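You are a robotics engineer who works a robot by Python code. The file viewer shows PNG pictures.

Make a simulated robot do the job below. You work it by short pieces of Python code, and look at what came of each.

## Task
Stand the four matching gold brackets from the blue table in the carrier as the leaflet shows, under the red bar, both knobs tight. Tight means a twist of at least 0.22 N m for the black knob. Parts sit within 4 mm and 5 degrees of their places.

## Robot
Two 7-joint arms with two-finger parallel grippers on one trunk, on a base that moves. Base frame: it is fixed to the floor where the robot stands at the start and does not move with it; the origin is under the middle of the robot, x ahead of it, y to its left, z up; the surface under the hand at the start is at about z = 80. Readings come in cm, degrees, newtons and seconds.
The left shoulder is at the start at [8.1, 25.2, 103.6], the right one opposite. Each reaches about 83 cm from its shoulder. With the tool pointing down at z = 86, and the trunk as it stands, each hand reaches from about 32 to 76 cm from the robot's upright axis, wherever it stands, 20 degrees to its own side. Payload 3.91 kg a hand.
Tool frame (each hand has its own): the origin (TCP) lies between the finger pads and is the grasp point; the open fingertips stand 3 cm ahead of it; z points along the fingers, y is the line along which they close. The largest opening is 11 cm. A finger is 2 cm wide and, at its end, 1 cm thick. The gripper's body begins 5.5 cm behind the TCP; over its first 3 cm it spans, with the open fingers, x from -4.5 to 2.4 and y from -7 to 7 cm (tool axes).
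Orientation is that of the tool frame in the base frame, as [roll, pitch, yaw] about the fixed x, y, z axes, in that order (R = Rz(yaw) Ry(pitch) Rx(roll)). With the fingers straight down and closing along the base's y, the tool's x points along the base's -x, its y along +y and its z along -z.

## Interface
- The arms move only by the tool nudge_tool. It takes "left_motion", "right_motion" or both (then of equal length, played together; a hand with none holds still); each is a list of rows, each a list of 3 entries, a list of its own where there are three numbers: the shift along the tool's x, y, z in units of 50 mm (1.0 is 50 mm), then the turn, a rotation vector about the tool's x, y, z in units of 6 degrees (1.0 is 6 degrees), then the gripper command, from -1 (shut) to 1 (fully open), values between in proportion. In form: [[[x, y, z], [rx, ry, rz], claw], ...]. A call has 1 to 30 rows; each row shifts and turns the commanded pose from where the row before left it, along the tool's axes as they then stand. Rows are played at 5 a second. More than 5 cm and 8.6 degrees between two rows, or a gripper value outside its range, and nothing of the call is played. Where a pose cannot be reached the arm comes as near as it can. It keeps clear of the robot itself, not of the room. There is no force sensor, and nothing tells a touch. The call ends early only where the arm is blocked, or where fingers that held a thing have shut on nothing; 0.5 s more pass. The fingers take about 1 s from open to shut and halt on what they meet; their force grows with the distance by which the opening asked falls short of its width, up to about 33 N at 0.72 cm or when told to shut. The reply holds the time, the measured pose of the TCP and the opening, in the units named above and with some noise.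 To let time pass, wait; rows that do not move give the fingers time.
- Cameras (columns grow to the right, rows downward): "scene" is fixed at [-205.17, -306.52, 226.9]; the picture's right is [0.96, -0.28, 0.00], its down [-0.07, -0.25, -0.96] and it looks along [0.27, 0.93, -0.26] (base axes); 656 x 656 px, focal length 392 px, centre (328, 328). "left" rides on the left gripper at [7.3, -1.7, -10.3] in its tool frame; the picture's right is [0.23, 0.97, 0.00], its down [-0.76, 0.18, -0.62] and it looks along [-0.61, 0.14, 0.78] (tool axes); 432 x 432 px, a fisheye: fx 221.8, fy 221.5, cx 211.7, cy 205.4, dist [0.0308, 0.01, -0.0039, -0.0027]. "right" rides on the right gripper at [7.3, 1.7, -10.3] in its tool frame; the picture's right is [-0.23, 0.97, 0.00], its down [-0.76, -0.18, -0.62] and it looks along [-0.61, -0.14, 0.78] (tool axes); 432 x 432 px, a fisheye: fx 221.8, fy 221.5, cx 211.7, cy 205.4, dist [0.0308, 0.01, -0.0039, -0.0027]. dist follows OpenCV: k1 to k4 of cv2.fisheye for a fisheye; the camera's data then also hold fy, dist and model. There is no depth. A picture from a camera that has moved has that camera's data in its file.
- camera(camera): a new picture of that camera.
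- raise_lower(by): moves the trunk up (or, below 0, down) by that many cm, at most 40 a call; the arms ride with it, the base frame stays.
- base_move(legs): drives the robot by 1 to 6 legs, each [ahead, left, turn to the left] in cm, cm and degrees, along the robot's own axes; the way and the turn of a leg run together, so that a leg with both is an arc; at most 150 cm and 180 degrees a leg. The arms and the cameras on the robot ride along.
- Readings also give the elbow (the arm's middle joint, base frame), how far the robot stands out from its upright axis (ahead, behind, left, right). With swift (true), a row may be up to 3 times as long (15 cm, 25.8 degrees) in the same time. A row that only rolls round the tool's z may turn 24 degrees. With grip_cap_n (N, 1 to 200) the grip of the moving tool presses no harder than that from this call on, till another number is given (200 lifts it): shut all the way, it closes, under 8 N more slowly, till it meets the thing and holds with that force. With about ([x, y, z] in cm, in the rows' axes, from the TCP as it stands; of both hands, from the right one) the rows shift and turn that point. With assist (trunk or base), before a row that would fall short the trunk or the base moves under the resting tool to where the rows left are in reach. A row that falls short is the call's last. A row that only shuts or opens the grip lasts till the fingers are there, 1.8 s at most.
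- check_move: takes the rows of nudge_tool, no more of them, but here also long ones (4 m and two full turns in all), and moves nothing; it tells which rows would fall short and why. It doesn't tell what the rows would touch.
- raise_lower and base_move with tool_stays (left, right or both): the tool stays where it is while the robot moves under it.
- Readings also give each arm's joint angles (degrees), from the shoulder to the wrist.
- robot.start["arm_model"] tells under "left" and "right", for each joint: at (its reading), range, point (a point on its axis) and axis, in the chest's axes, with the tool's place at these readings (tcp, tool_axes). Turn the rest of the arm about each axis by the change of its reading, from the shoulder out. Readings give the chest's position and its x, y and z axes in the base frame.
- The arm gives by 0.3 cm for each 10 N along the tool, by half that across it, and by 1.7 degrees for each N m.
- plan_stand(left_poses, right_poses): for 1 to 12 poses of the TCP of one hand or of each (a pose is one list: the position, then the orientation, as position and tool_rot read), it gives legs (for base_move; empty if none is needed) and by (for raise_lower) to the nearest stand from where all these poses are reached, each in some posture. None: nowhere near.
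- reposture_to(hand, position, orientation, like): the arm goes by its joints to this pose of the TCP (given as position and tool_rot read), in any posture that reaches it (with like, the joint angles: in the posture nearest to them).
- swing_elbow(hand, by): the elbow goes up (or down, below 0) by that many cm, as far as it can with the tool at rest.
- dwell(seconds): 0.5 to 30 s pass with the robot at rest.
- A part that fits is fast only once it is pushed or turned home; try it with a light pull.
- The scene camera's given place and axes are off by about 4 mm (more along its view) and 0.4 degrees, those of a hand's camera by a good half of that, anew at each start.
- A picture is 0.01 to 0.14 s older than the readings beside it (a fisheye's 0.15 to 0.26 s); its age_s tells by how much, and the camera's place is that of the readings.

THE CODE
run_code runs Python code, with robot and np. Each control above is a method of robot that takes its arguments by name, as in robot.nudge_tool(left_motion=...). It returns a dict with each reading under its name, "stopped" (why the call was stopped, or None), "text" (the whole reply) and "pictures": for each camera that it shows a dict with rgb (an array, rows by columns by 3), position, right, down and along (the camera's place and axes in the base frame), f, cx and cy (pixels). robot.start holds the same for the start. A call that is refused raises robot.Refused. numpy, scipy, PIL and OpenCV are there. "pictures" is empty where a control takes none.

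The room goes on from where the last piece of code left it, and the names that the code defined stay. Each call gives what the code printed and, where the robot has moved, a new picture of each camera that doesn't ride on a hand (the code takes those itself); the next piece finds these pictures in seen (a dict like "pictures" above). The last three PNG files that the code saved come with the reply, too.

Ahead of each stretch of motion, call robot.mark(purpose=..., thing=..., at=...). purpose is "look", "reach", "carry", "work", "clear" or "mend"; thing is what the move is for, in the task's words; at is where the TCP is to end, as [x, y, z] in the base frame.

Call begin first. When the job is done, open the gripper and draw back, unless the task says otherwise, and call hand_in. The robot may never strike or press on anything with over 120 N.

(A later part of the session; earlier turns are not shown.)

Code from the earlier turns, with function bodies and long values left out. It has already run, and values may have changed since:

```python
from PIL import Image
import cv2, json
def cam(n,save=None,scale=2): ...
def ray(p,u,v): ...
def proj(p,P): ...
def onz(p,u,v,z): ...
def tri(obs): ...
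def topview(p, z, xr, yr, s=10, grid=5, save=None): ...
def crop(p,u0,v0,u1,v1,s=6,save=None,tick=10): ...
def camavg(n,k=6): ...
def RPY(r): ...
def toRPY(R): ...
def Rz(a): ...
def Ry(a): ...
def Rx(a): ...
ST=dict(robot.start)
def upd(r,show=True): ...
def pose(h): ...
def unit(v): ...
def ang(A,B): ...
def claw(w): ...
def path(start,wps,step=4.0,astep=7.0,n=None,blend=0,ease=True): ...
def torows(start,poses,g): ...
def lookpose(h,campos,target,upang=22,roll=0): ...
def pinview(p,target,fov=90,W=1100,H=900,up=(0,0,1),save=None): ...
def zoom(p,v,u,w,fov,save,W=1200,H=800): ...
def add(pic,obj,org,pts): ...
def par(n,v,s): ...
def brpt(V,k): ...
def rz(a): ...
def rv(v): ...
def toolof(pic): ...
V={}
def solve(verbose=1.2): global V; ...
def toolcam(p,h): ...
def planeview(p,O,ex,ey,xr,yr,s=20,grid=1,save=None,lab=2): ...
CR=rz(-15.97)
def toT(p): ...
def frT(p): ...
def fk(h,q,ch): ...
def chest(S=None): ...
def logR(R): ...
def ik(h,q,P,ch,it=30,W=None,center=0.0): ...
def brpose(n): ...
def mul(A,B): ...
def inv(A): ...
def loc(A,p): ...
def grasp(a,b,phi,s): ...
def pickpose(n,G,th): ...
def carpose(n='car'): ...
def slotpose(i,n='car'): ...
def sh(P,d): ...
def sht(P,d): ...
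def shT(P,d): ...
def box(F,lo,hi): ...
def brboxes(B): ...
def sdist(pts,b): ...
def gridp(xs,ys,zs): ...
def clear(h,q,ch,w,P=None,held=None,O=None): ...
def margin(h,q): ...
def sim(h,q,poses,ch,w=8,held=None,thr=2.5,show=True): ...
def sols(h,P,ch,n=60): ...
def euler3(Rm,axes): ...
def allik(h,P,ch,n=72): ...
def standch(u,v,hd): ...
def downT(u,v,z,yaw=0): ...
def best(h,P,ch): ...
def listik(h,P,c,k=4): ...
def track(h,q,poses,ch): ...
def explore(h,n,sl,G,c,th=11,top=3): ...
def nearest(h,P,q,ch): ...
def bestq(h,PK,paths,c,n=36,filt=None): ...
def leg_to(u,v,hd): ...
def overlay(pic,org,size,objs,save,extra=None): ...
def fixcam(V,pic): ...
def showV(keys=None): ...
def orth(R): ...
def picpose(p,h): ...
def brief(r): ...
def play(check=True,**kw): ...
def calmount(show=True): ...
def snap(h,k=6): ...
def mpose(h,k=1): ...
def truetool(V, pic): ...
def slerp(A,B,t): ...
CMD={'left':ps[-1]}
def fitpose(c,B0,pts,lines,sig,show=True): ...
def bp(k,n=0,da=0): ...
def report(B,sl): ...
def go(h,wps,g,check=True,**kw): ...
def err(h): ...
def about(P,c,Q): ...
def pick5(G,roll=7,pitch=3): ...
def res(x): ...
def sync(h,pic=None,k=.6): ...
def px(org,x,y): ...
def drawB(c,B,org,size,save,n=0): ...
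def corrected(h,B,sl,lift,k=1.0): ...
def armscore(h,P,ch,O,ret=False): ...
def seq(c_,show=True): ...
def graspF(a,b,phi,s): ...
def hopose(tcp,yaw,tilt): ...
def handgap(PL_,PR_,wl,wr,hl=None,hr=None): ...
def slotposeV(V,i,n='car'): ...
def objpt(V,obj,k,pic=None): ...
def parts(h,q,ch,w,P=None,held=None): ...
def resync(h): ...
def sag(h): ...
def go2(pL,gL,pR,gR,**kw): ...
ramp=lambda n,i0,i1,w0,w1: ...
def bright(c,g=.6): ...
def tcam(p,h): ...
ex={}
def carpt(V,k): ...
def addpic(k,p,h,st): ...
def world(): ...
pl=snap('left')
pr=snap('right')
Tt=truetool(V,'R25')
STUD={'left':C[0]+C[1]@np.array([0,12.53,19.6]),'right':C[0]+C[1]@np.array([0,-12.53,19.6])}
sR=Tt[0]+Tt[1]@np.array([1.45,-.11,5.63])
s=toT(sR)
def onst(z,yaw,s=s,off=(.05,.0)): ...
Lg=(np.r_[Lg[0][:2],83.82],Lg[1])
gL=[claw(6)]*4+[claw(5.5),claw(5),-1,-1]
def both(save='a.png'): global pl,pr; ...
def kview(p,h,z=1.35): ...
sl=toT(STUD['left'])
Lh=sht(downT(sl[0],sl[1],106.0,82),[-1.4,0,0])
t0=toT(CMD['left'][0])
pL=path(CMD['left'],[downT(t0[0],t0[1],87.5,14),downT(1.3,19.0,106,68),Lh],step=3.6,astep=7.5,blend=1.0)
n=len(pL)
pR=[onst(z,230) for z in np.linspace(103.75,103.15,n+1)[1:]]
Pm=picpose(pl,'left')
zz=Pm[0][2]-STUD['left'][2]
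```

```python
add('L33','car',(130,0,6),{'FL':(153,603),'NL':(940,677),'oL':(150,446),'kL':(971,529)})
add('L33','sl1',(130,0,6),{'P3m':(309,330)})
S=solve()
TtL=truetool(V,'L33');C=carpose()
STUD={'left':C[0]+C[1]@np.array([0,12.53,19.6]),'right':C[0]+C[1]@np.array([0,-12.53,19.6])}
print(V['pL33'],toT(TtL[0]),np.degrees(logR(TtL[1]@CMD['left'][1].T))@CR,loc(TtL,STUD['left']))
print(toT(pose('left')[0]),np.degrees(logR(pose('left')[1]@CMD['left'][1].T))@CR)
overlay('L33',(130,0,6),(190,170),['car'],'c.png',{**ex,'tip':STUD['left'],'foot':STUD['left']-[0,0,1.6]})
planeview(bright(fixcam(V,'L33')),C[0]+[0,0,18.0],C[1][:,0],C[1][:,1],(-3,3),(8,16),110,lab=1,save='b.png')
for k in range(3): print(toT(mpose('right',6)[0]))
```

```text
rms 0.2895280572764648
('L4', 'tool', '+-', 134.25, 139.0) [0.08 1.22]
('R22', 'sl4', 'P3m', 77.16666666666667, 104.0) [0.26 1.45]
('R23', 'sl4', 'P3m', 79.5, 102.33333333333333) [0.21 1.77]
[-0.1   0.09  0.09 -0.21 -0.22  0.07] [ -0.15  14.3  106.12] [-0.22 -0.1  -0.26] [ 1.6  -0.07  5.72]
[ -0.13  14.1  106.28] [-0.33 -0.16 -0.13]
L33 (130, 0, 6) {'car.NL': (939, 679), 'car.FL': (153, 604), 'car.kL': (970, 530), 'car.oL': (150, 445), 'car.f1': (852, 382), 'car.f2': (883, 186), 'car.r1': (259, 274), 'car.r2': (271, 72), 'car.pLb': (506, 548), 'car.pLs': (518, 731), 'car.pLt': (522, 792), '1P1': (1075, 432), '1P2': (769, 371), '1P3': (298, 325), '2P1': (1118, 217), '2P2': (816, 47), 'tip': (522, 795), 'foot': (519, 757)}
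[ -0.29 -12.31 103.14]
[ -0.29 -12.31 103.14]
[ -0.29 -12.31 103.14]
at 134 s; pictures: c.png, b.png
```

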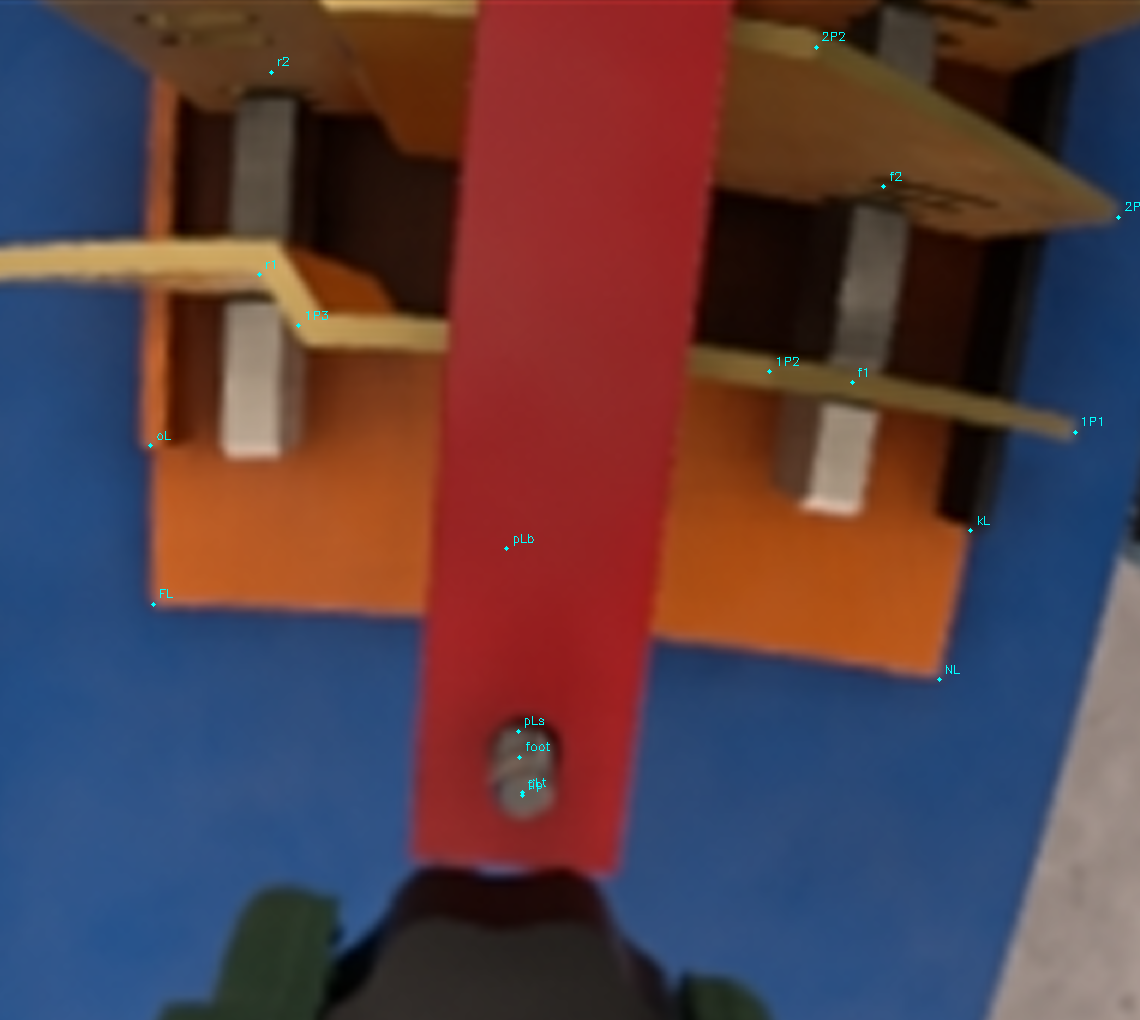

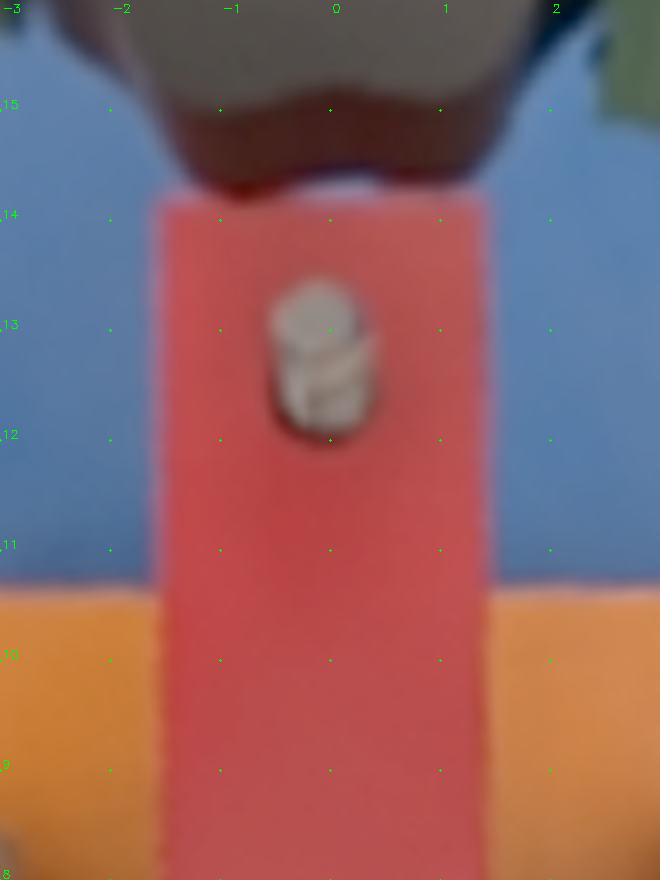

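```python
CMD['left']=(TtL[0],slerp(TtL[1],pose('left')[1],.4))
sL=TtL[0]+TtL[1]@np.array([1.63,-.05,5.72]);sl=toT(sL);print(sl)
def onsl(z,yaw): return onst(z,yaw,sl,(.04,.01))
pL=path(CMD['left'],[onsl(104.9,92)],n=3)+[onsl(z,92) for z in (104.6,104.3,104.0,103.7,103.45,103.25,103.1)]
pR=[onst(z,230) for z in np.linspace(103.15,103.05,len(pL)+1)[1:]]
robot.mark(purpose='carry',thing='left black knob',at=pL[-1][0].round(1).tolist())
r=go2(pL,-1,pR,-1)
both();Image.fromarray(np.hstack([kview(pl,'left'),kview(pr,'right')])).save('b.png')
for h in ('left','right'): print(toT(mpose(h,3)[0]))
```

```text
[ -0.32  12.66 100.4 ]
t 136.8 stopped None
left [ -0.2   12.69 103.19] [-179.8, 0.4, -104.0] w 3.75 [133.2, 36.8, -98.4, 105.0, 103.3, -88.7, 160.9] elb [-14.  40. 122.]
right [ -0.11 -12.24 103.3 ] [179.8, -0.1, 34.1] w 3.69 [120.8, 26.0, -82.5, 98.1, 95.2, -98.9, -159.3] elb [-13. -39. 117.]
  > left joints allow a turn about the tool's z of: [330.0, -10.0]
  > right joints allow a turn about the tool's z of: [330.0, -10.0]
left meas-cmd (table axes) [-0.01  0.09  0.01] rot [ 0.32 -0.12 -0.16]
right meas-cmd (table axes) [-0.02  0.05  0.08] rot [-0.15 -0.21 -0.08]
[ -0.34  12.7  103.11]
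[ -0.28 -12.31 103.13]
at 137 s; pictures: scene, a.png, b.png
```

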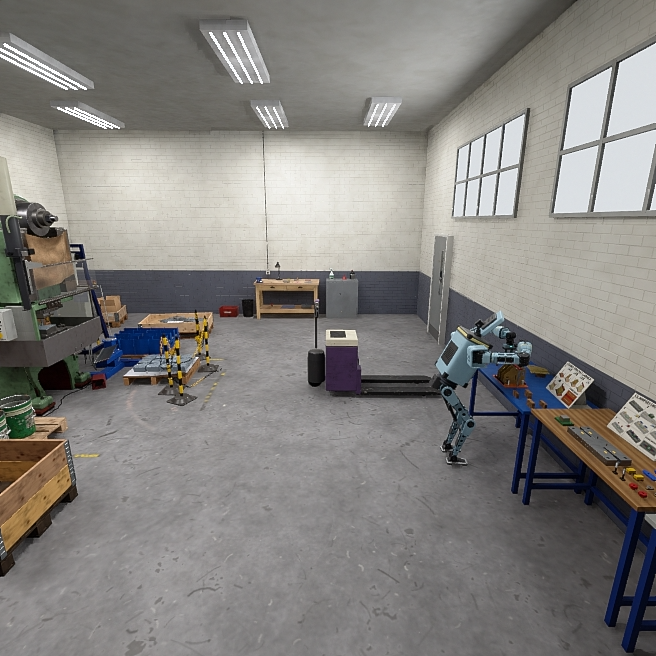

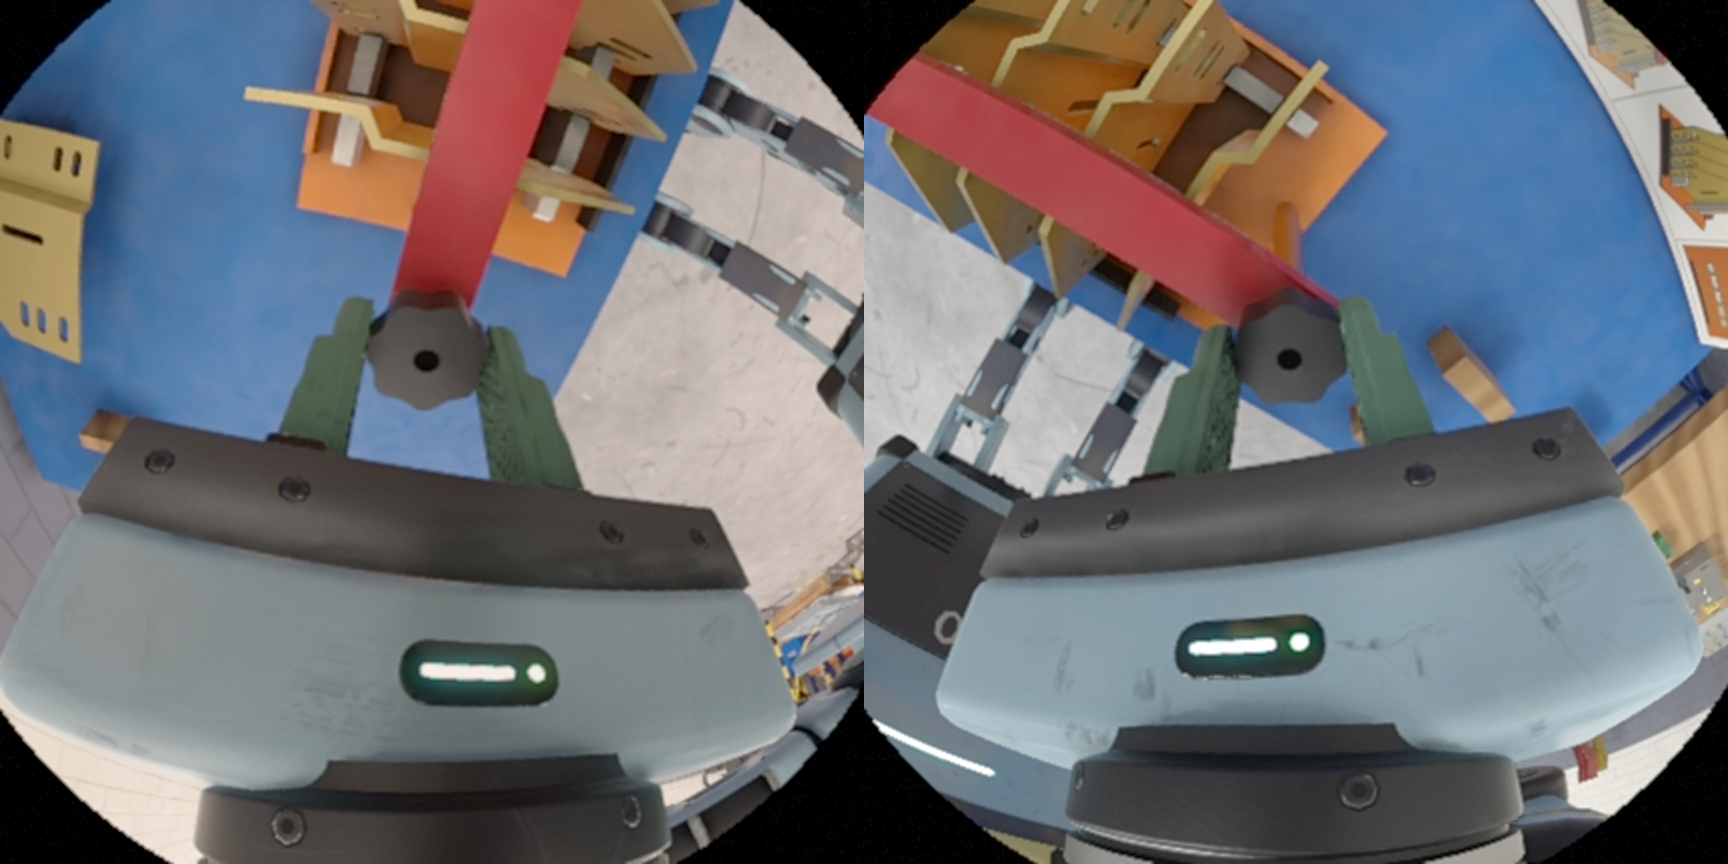

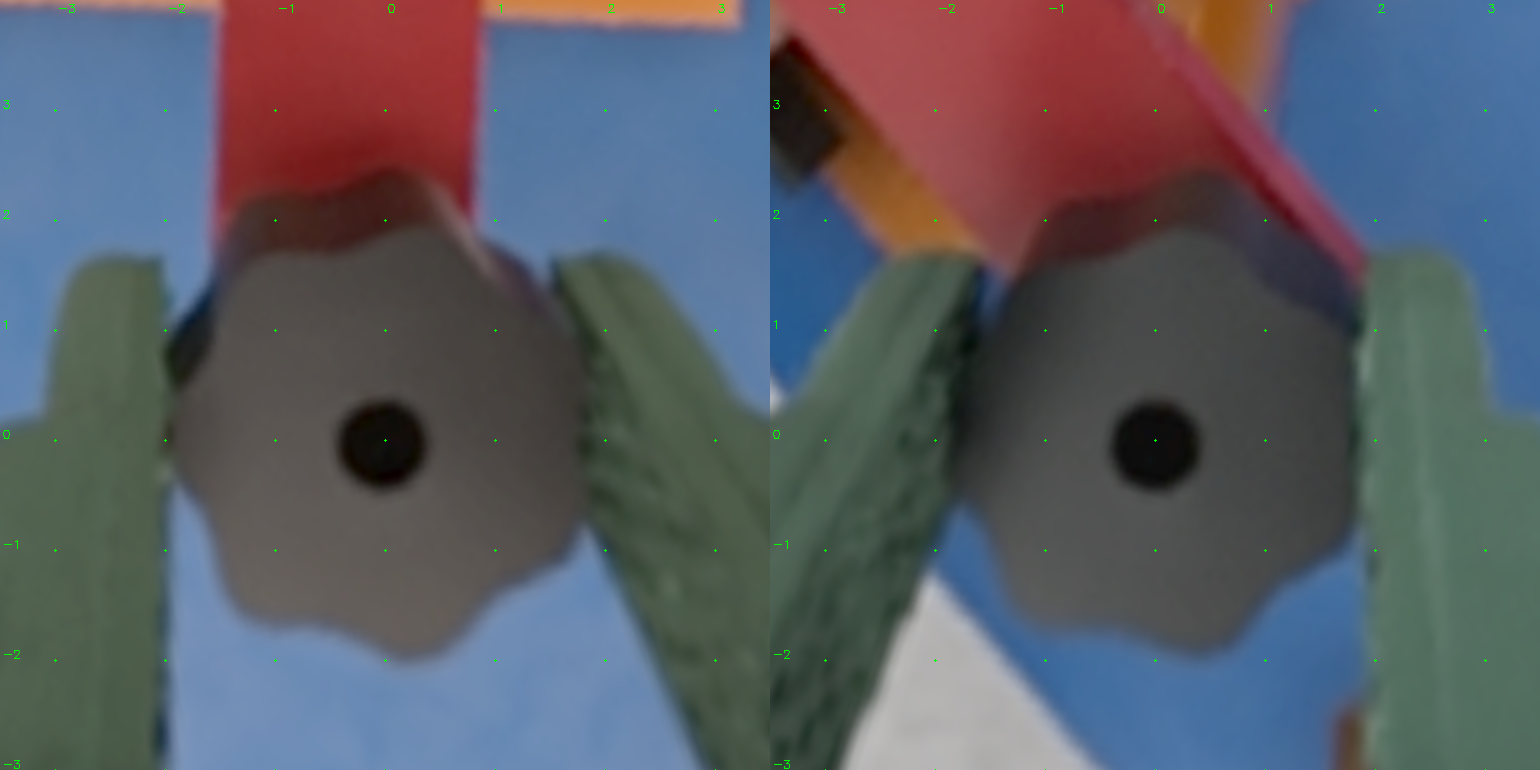

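```python
YAW={'left':92.,'right':230.};ZC={'left':103.1,'right':103.05};ON={'left':onsl,'right':onst}
LOG=[]
def logit():
    for h in('left','right'):
        P=mpose(h,2);e=np.degrees(logR(P[1]@CMD[h][1].T))@CR
        LOG.append((h,YAW[h],ZC[h],toT(P[0]),e,ST[h+'_position'][2],ST[h+'_grip_width']))
        print(h,'yaw %.1f zc %.2f'%(YAW[h],ZC[h]),'m',toT(P[0]),'zr',ST[h+'_position'][2],'lag %.2f'%e[2],'lagr %.2f'%np.degrees(logR(pose(h)[1]@CMD[h][1].T))[2],'w',ST[h+'_grip_width'])
def turn(da,dz,g=-1,**kw):
    """da, dz: dict of lists per hand (deg clockwise, cm down)"""
    mo={};new={}
    for h in da:
        ys=YAW[h]-np.cumsum(da[h]);zs=ZC[h]-np.cumsum(dz[h]);ps=[ON[h](z,y) for z,y in zip(zs,ys)]
        mo[h+'_motion']=torows(CMD[h],ps,g[h] if isinstance(g,dict) else g);new[h]=(ys[-1],zs[-1],ps[-1])
    r=play(**mo,**kw)
    for h in new: YAW[h],ZC[h],CMD[h]=new[h]
    logit();return r
logit()
robot.mark(purpose='work',thing='both black knobs',at=(sR+[0,0,2.2]).round(1).tolist())
a=[8,16,22,22,22,20,10]
try:
    r=turn({'left':a,'right':a},{'left':[.12,.06,.03,.03,.03,.03,.02],'right':[0,.02,.03,.03,.03,.03,.02]},grip_cap_n=14)
except robot.Refused as e: print('refused',e)
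both();Image.fromarray(np.hstack([kview(pl,'left'),kview(pr,'right')])).save('b.png')
```

```text
left yaw 92.0 zc 103.10 m [ -0.34  12.7  103.11] zr 103.19 lag -0.16 lagr -0.03 w 3.75
right yaw 230.0 zc 103.05 m [ -0.28 -12.31 103.13] zr 103.3 lag -0.08 lagr 0.07 w 3.69
t 138.7 stopped None
left [ -0.2   12.69 103.14] [179.9, 0.2, 136.2] w 3.8 [127.3, 37.5, -91.3, 105.1, 99.9, -92.9, 42.0] elb [-14.  41. 120.]
right [ -0.31 -12.41 103.13] [-179.6, -0.1, -86.0] w 3.72 [123.1, 26.6, -86.0, 98.5, 96.9, -96.0, -39.6] elb [-13. -40. 119.]
  > left joints allow a turn about the tool's z of: [210.0, -130.0]
  > right joints allow a turn about the tool's z of: [210.0, -130.0]
left yaw -28.0 zc 102.78 m [ -0.23  12.64 102.93] zr 103.14 lag 0.25 lagr 0.17 w 3.8
right yaw 110.0 zc 102.89 m [ -0.5  -12.19 103.16] zr 103.13 lag -0.11 lagr -0.03 w 3.72
at 139 s; pictures: scene, a.png, b.png
```

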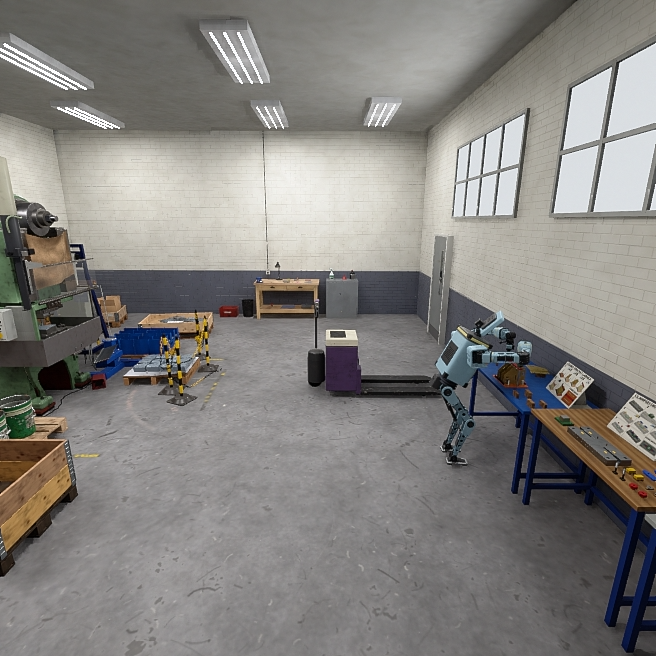

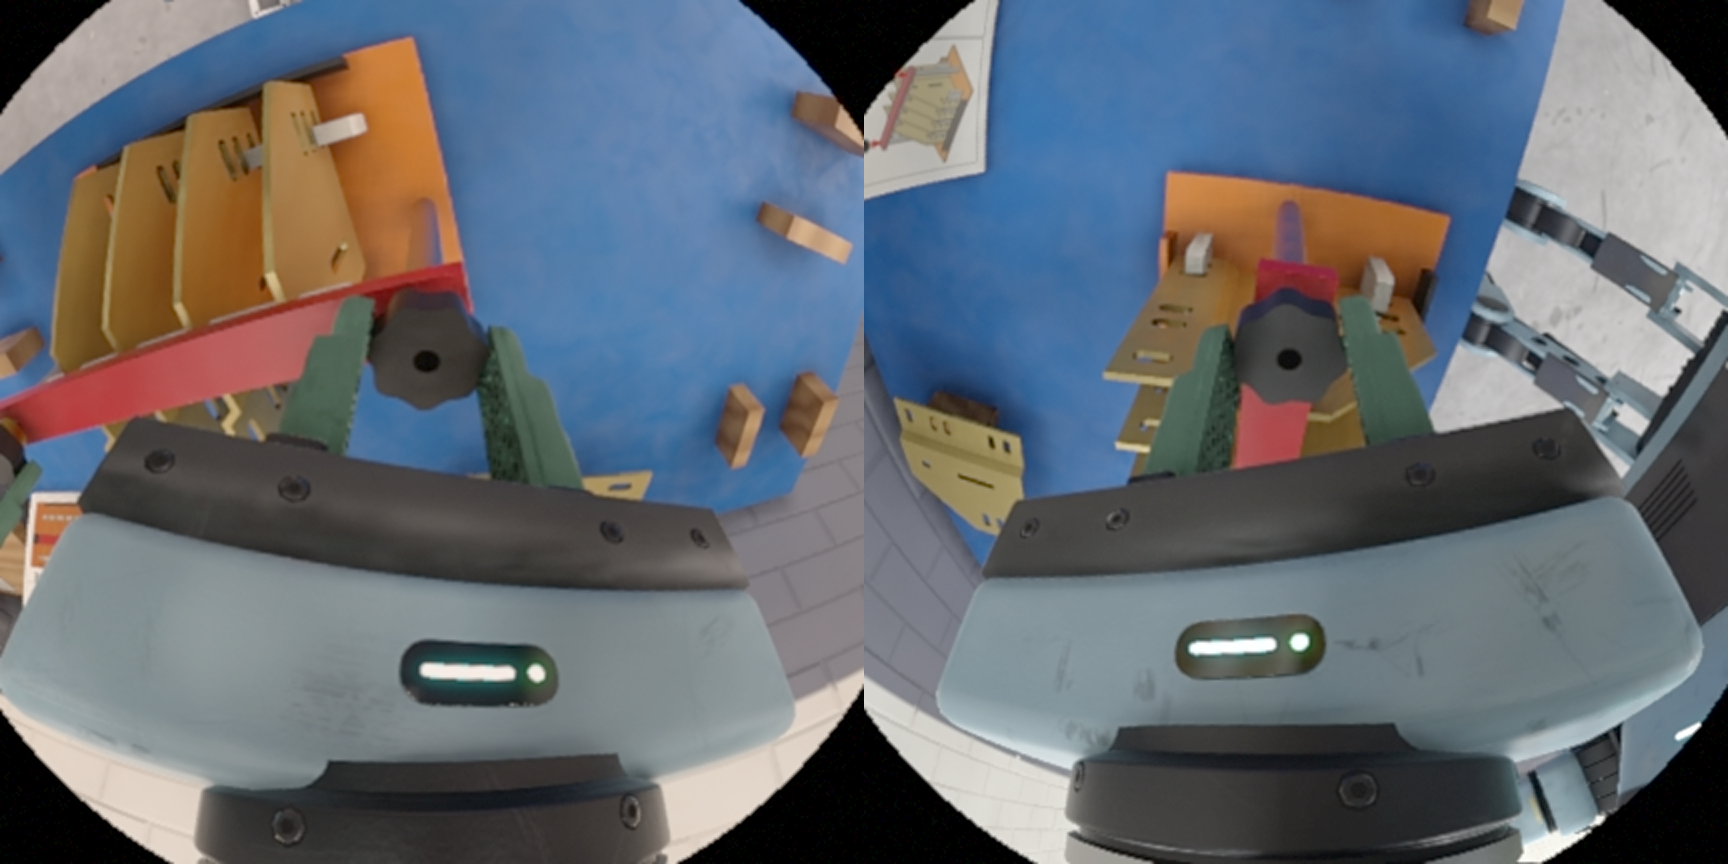

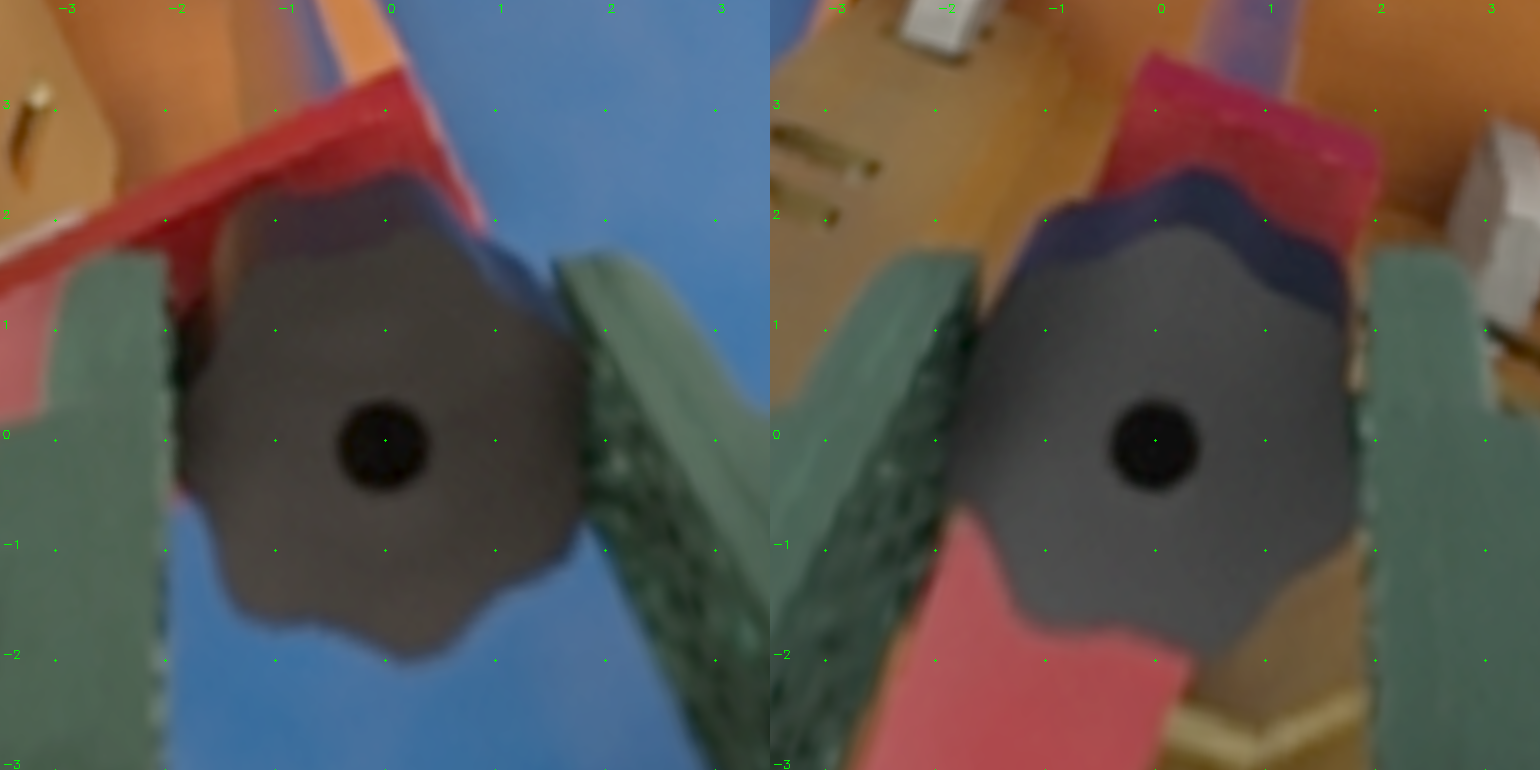

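```python
a=[12]+[23]*8+[12]
r=turn({'left':a,'right':a},{'left':[.013]*10,'right':[.011]*10})
both();Image.fromarray(np.hstack([kview(pl,'left'),kview(pr,'right')])).save('b.png')
```

```text
t 141.0 stopped None
left [ -0.27  12.74 103.02] [-179.8, 0.1, -71.4] w 3.8 [120.6, 37.1, -83.1, 105.0, 95.9, -98.5, -164.8] elb [-13.  40. 117.]
right [ -0.2  -12.3  103.02] [179.5, -0.3, 66.3] w 3.67 [130.9, 26.4, -96.5, 98.5, 102.9, -88.0, 166.8] elb [-14. -40. 122.]
  > left joints allow a turn about the tool's z of: [0.0, -340.0]
  > right joints allow a turn about the tool's z of: [30.0, -340.0]
left yaw -236.0 zc 102.65 m [ -0.28  12.67 102.94] zr 103.02 lag 0.54 lagr 0.57 w 3.8
right yaw -98.0 zc 102.78 m [ -0.5  -12.35 102.99] zr 103.02 lag 0.22 lagr 0.27 w 3.67
at 141 s; pictures: scene, a.png, b.png
```

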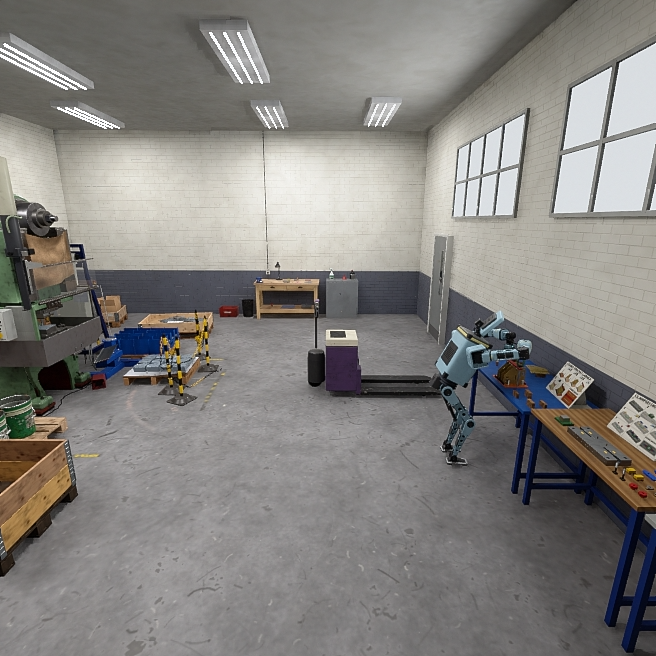

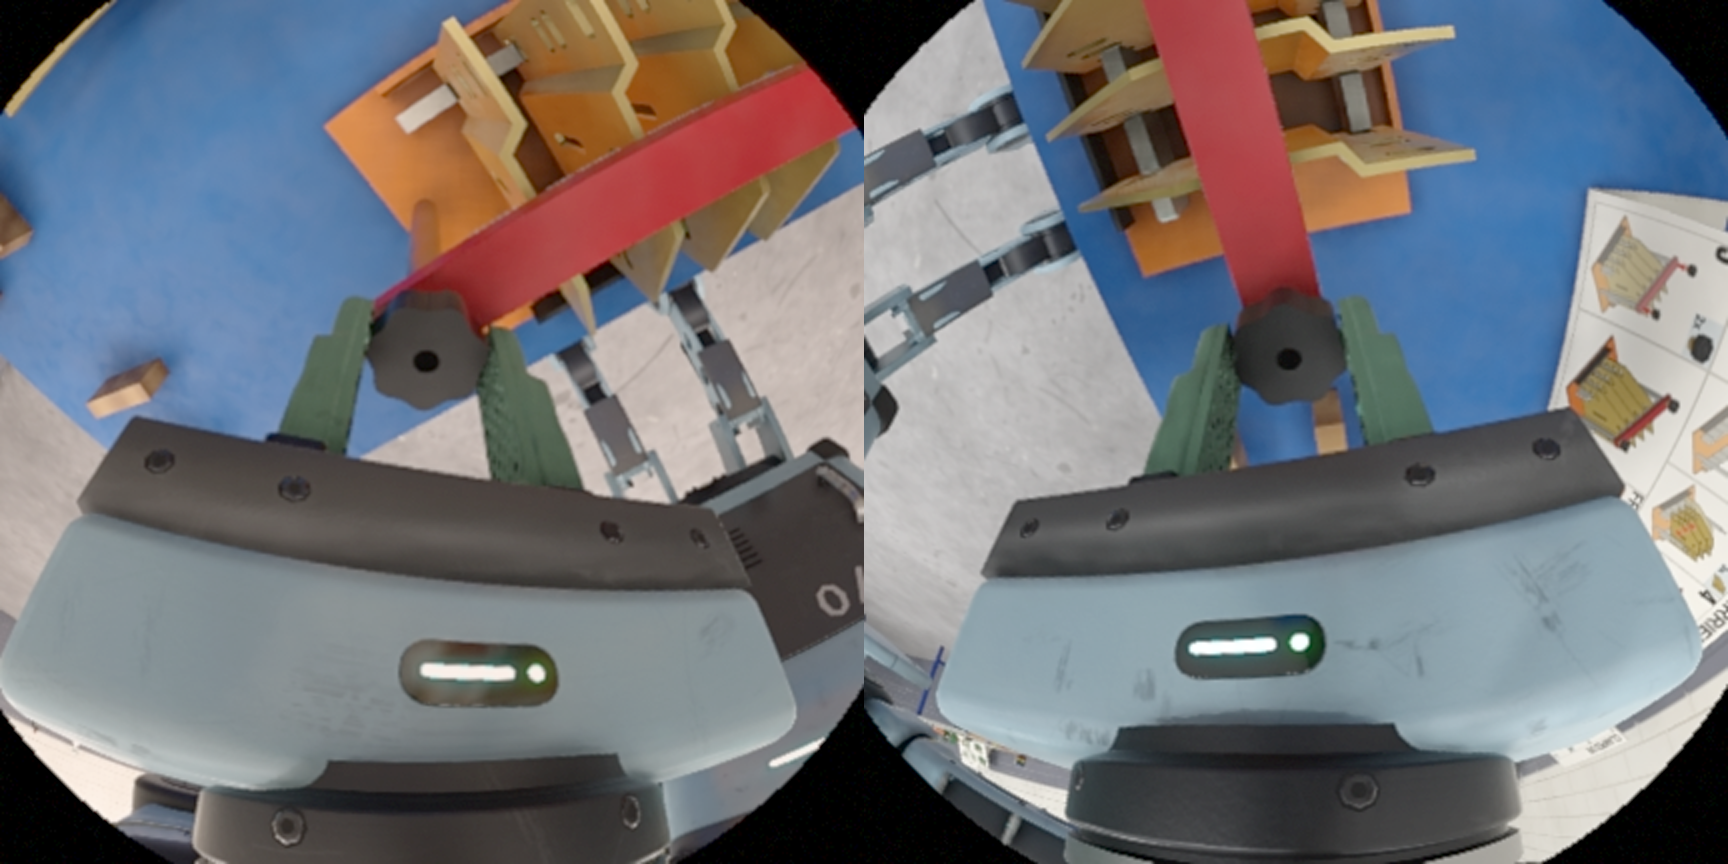

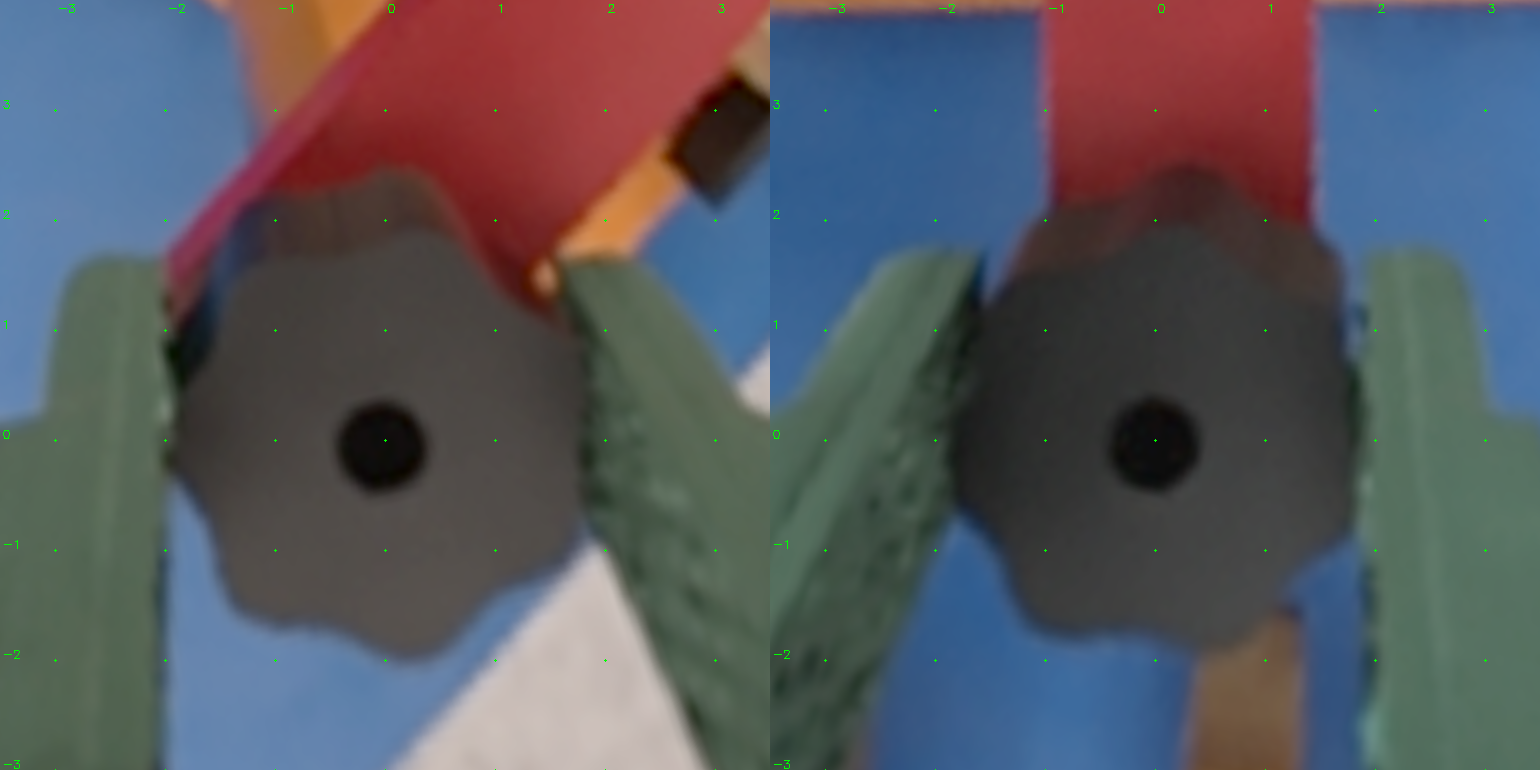

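```python
def rewind(back,zt,hands=('left','right')):
    da={};dz={};g={}
    n=int(np.ceil(max(back.values())/23.5))+1
    for h in hands:
        w=np.ones(n);w[0]=w[-1]=.5;w=w/w.sum()
        da[h]=[0,0]+list(-back[h]*w)+[0]
        dz[h]=[ZC[h]-zt[h],0]+[0]*n+[0]
        g[h]=[-1,claw(5.4)]+[claw(5.4)]*n+[-1]
    return turn(da,dz,g)
robot.mark(purpose='work',thing='both black knobs',at=(sR+[0,0,2.5]).round(1).tolist())
r=rewind({'left':334.3,'right':334.3},{'left':102.9,'right':103.0})
both();Image.fromarray(np.hstack([kview(pl,'left'),kview(pr,'right')])).save('b.png')
```

```text
t 146.2 stopped None
left [ -0.1   12.68 102.87] [179.9, 0.1, -97.6] w 3.68 [133.7, 36.6, -99.7, 104.8, 104.0, -87.6, 167.1] elb [-14.  40. 123.]
right [ -0.16 -12.24 102.86] [179.9, -0.4, 40.5] w 3.83 [120.1, 26.3, -82.4, 98.5, 94.8, -98.4, -165.7] elb [-13. -40. 117.]
  > left joints allow a turn about the tool's z of: [340.0, 0.0]
  > right joints allow a turn about the tool's z of: [340.0, 0.0]
left yaw 98.3 zc 102.90 m [ -0.08  12.6  102.86] zr 102.87 lag -0.00 lagr 0.07 w 3.68
right yaw 236.3 zc 103.00 m [ -0.33 -12.39 102.91] zr 102.86 lag 0.12 lagr 0.17 w 3.83
at 146 s; pictures: scene, a.png, b.png
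```

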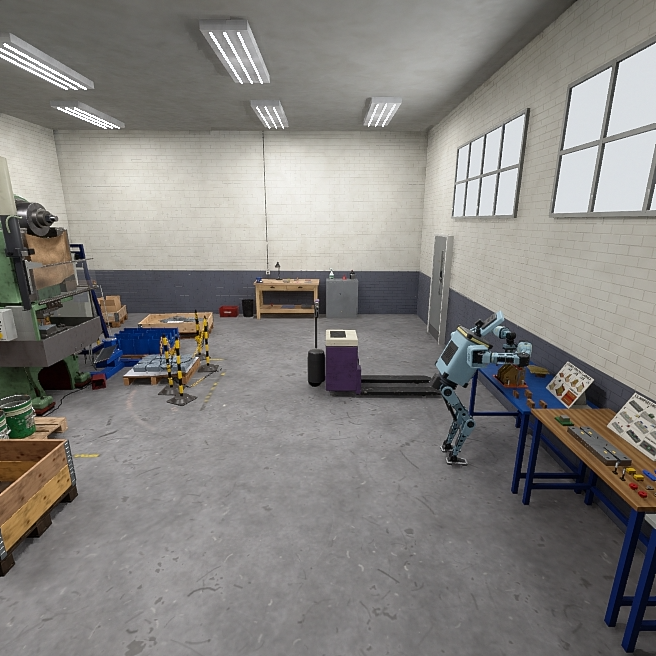

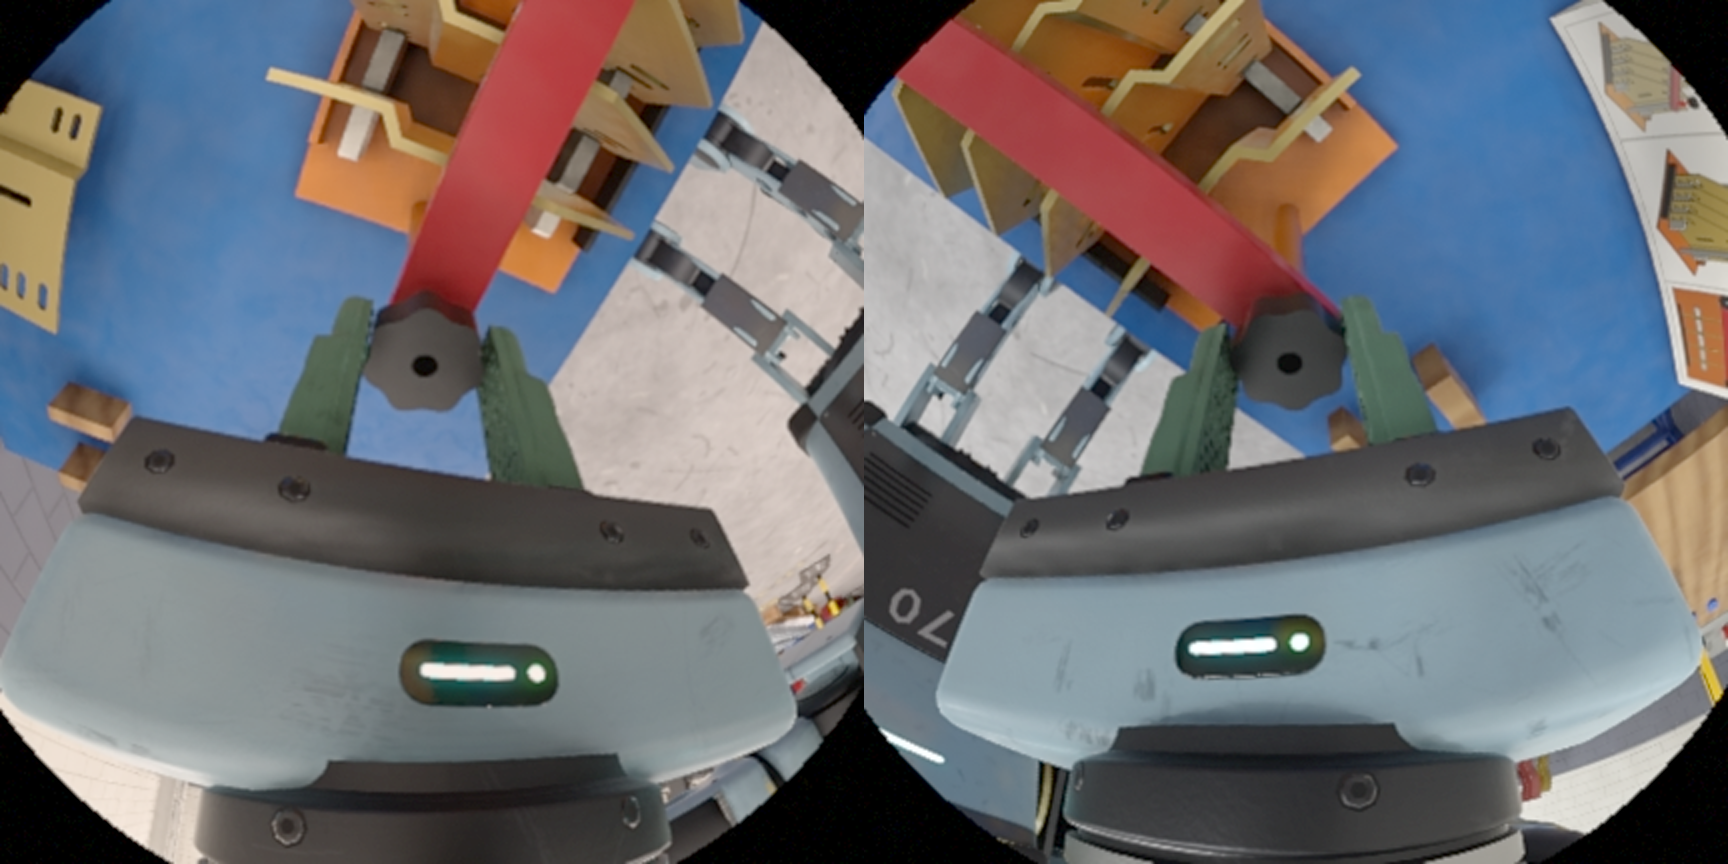

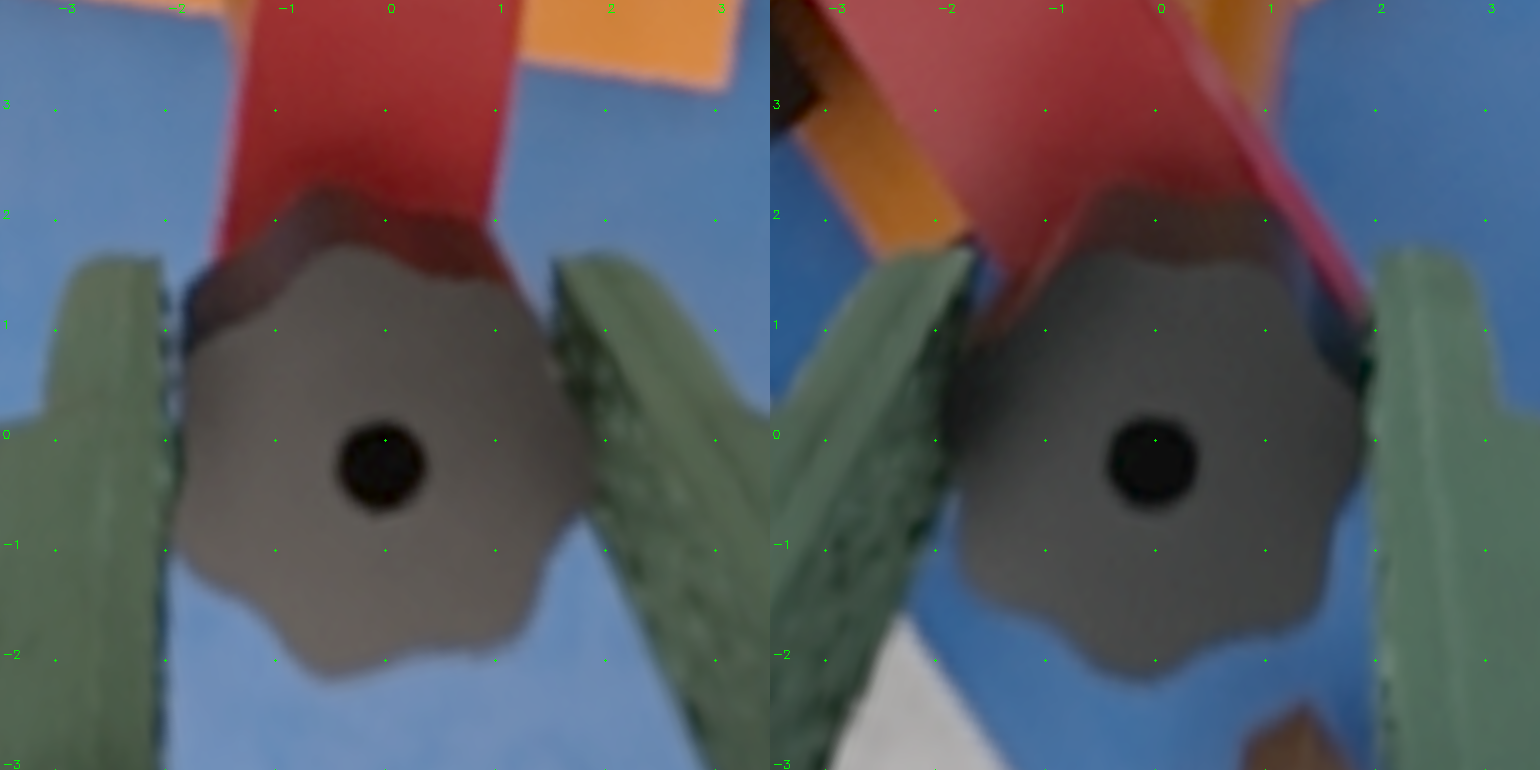

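```python
def setaxis(h,bx,by):
    c=toT(sht(CMD[h],[bx,by,0])[0]);print(h,'axis',c)
    ON[h]=lambda z,yaw,c=c,o=(-bx,-by): onst(z,yaw,c,o)
setaxis('left',-.16,-.02);setaxis('right',-.12,-.02)
def lobe(p,h):
    """bore centre (tool x,y at z=1.35) and lobe phase from the rear rim"""
    s=60;im=planeview(tcam(p,h),[0,0,1.35],[0,1,0],[1,0,0],(-3,3),(-3,3),s,grid=0).astype(float);g=im.mean(2)
    c=g[120:240,120:240];m=c<(c.min()+np.median(c))/2;yy,xx=np.nonzero(m);cx=xx.mean()+120;cy=yy.mean()+120
    th=np.radians(np.arange(-51.4,51.5,1.));rs=np.arange(1.5,2.3,.01)
    X=(cx+s*rs[None]*np.sin(th)[:,None]).astype(np.float32);Y=(cy+s*rs[None]*np.cos(th)[:,None]).astype(np.float32)
    pol=cv2.remap(im.astype(np.float32),X,Y,cv2.INTER_LINEAR);gr=cv2.GaussianBlur(np.linalg.norm(np.gradient(pol,axis=1),axis=2),(0,0),2)
    e=rs[gr.argmax(1)];ph=np.degrees(np.angle(((e-e.mean())*np.exp(7j*th)).sum()))/7
    return round(3-cy/s,2),round(cx/s-3,2),round(ph,1),round(e.mean(),3)
print(lobe(pl,'left'),lobe(pr,'right'))
a=np.r_[.5,np.ones(14),.5]*334/15;n=len(a)
r=turn({'left':a,'right':a},{'left':[.2/n]*n,'right':[.2/n]*n})
both();Image.fromarray(np.hstack([kview(pl,'left'),kview(pr,'right')])).save('b.png')
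print(lobe(pl,'left'),lobe(pr,'right'))
```

```text
left axis [ -0.33  12.78 102.9 ]
right axis [ -0.35 -12.44 103.  ]
(np.float64(-0.23), np.float64(-0.03), np.float64(-15.0), np.float64(1.887)) (np.float64(-0.2), np.float64(-0.03), np.float64(-6.1), np.float64(1.907))
t 150.1 stopped None
left [ -0.08  12.67 102.78] [179.9, -0.1, -71.9] w 3.67 [120.1, 37.1, -82.7, 104.9, 95.8, -98.5, -165.3] elb [-13.  40. 117.]
right [ -0.3  -12.28 102.72] [179.9, 0.0, 66.3] w 3.78 [131.0, 26.1, -96.9, 98.4, 103.1, -87.8, 166.8] elb [-14. -40. 122.]
  > left joints allow a turn about the tool's z of: [0.0, -340.0]
  > right joints allow a turn about the tool's z of: [30.0, -340.0]
left yaw -235.7 zc 102.70 m [ -0.15  12.62 102.93] zr 102.78 lag -0.25 lagr -0.23 w 3.67
right yaw -97.7 zc 102.80 m [ -0.39 -12.39 102.73] zr 102.72 lag -0.03 lagr -0.03 w 3.78
(np.float64(-0.24), np.float64(-0.02), np.float64(-14.9), np.float64(1.878)) (np.float64(-0.22), np.float64(-0.05), np.float64(-4.9), np.float64(1.918))
at 150 s; pictures: scene, a.png, b.png
```

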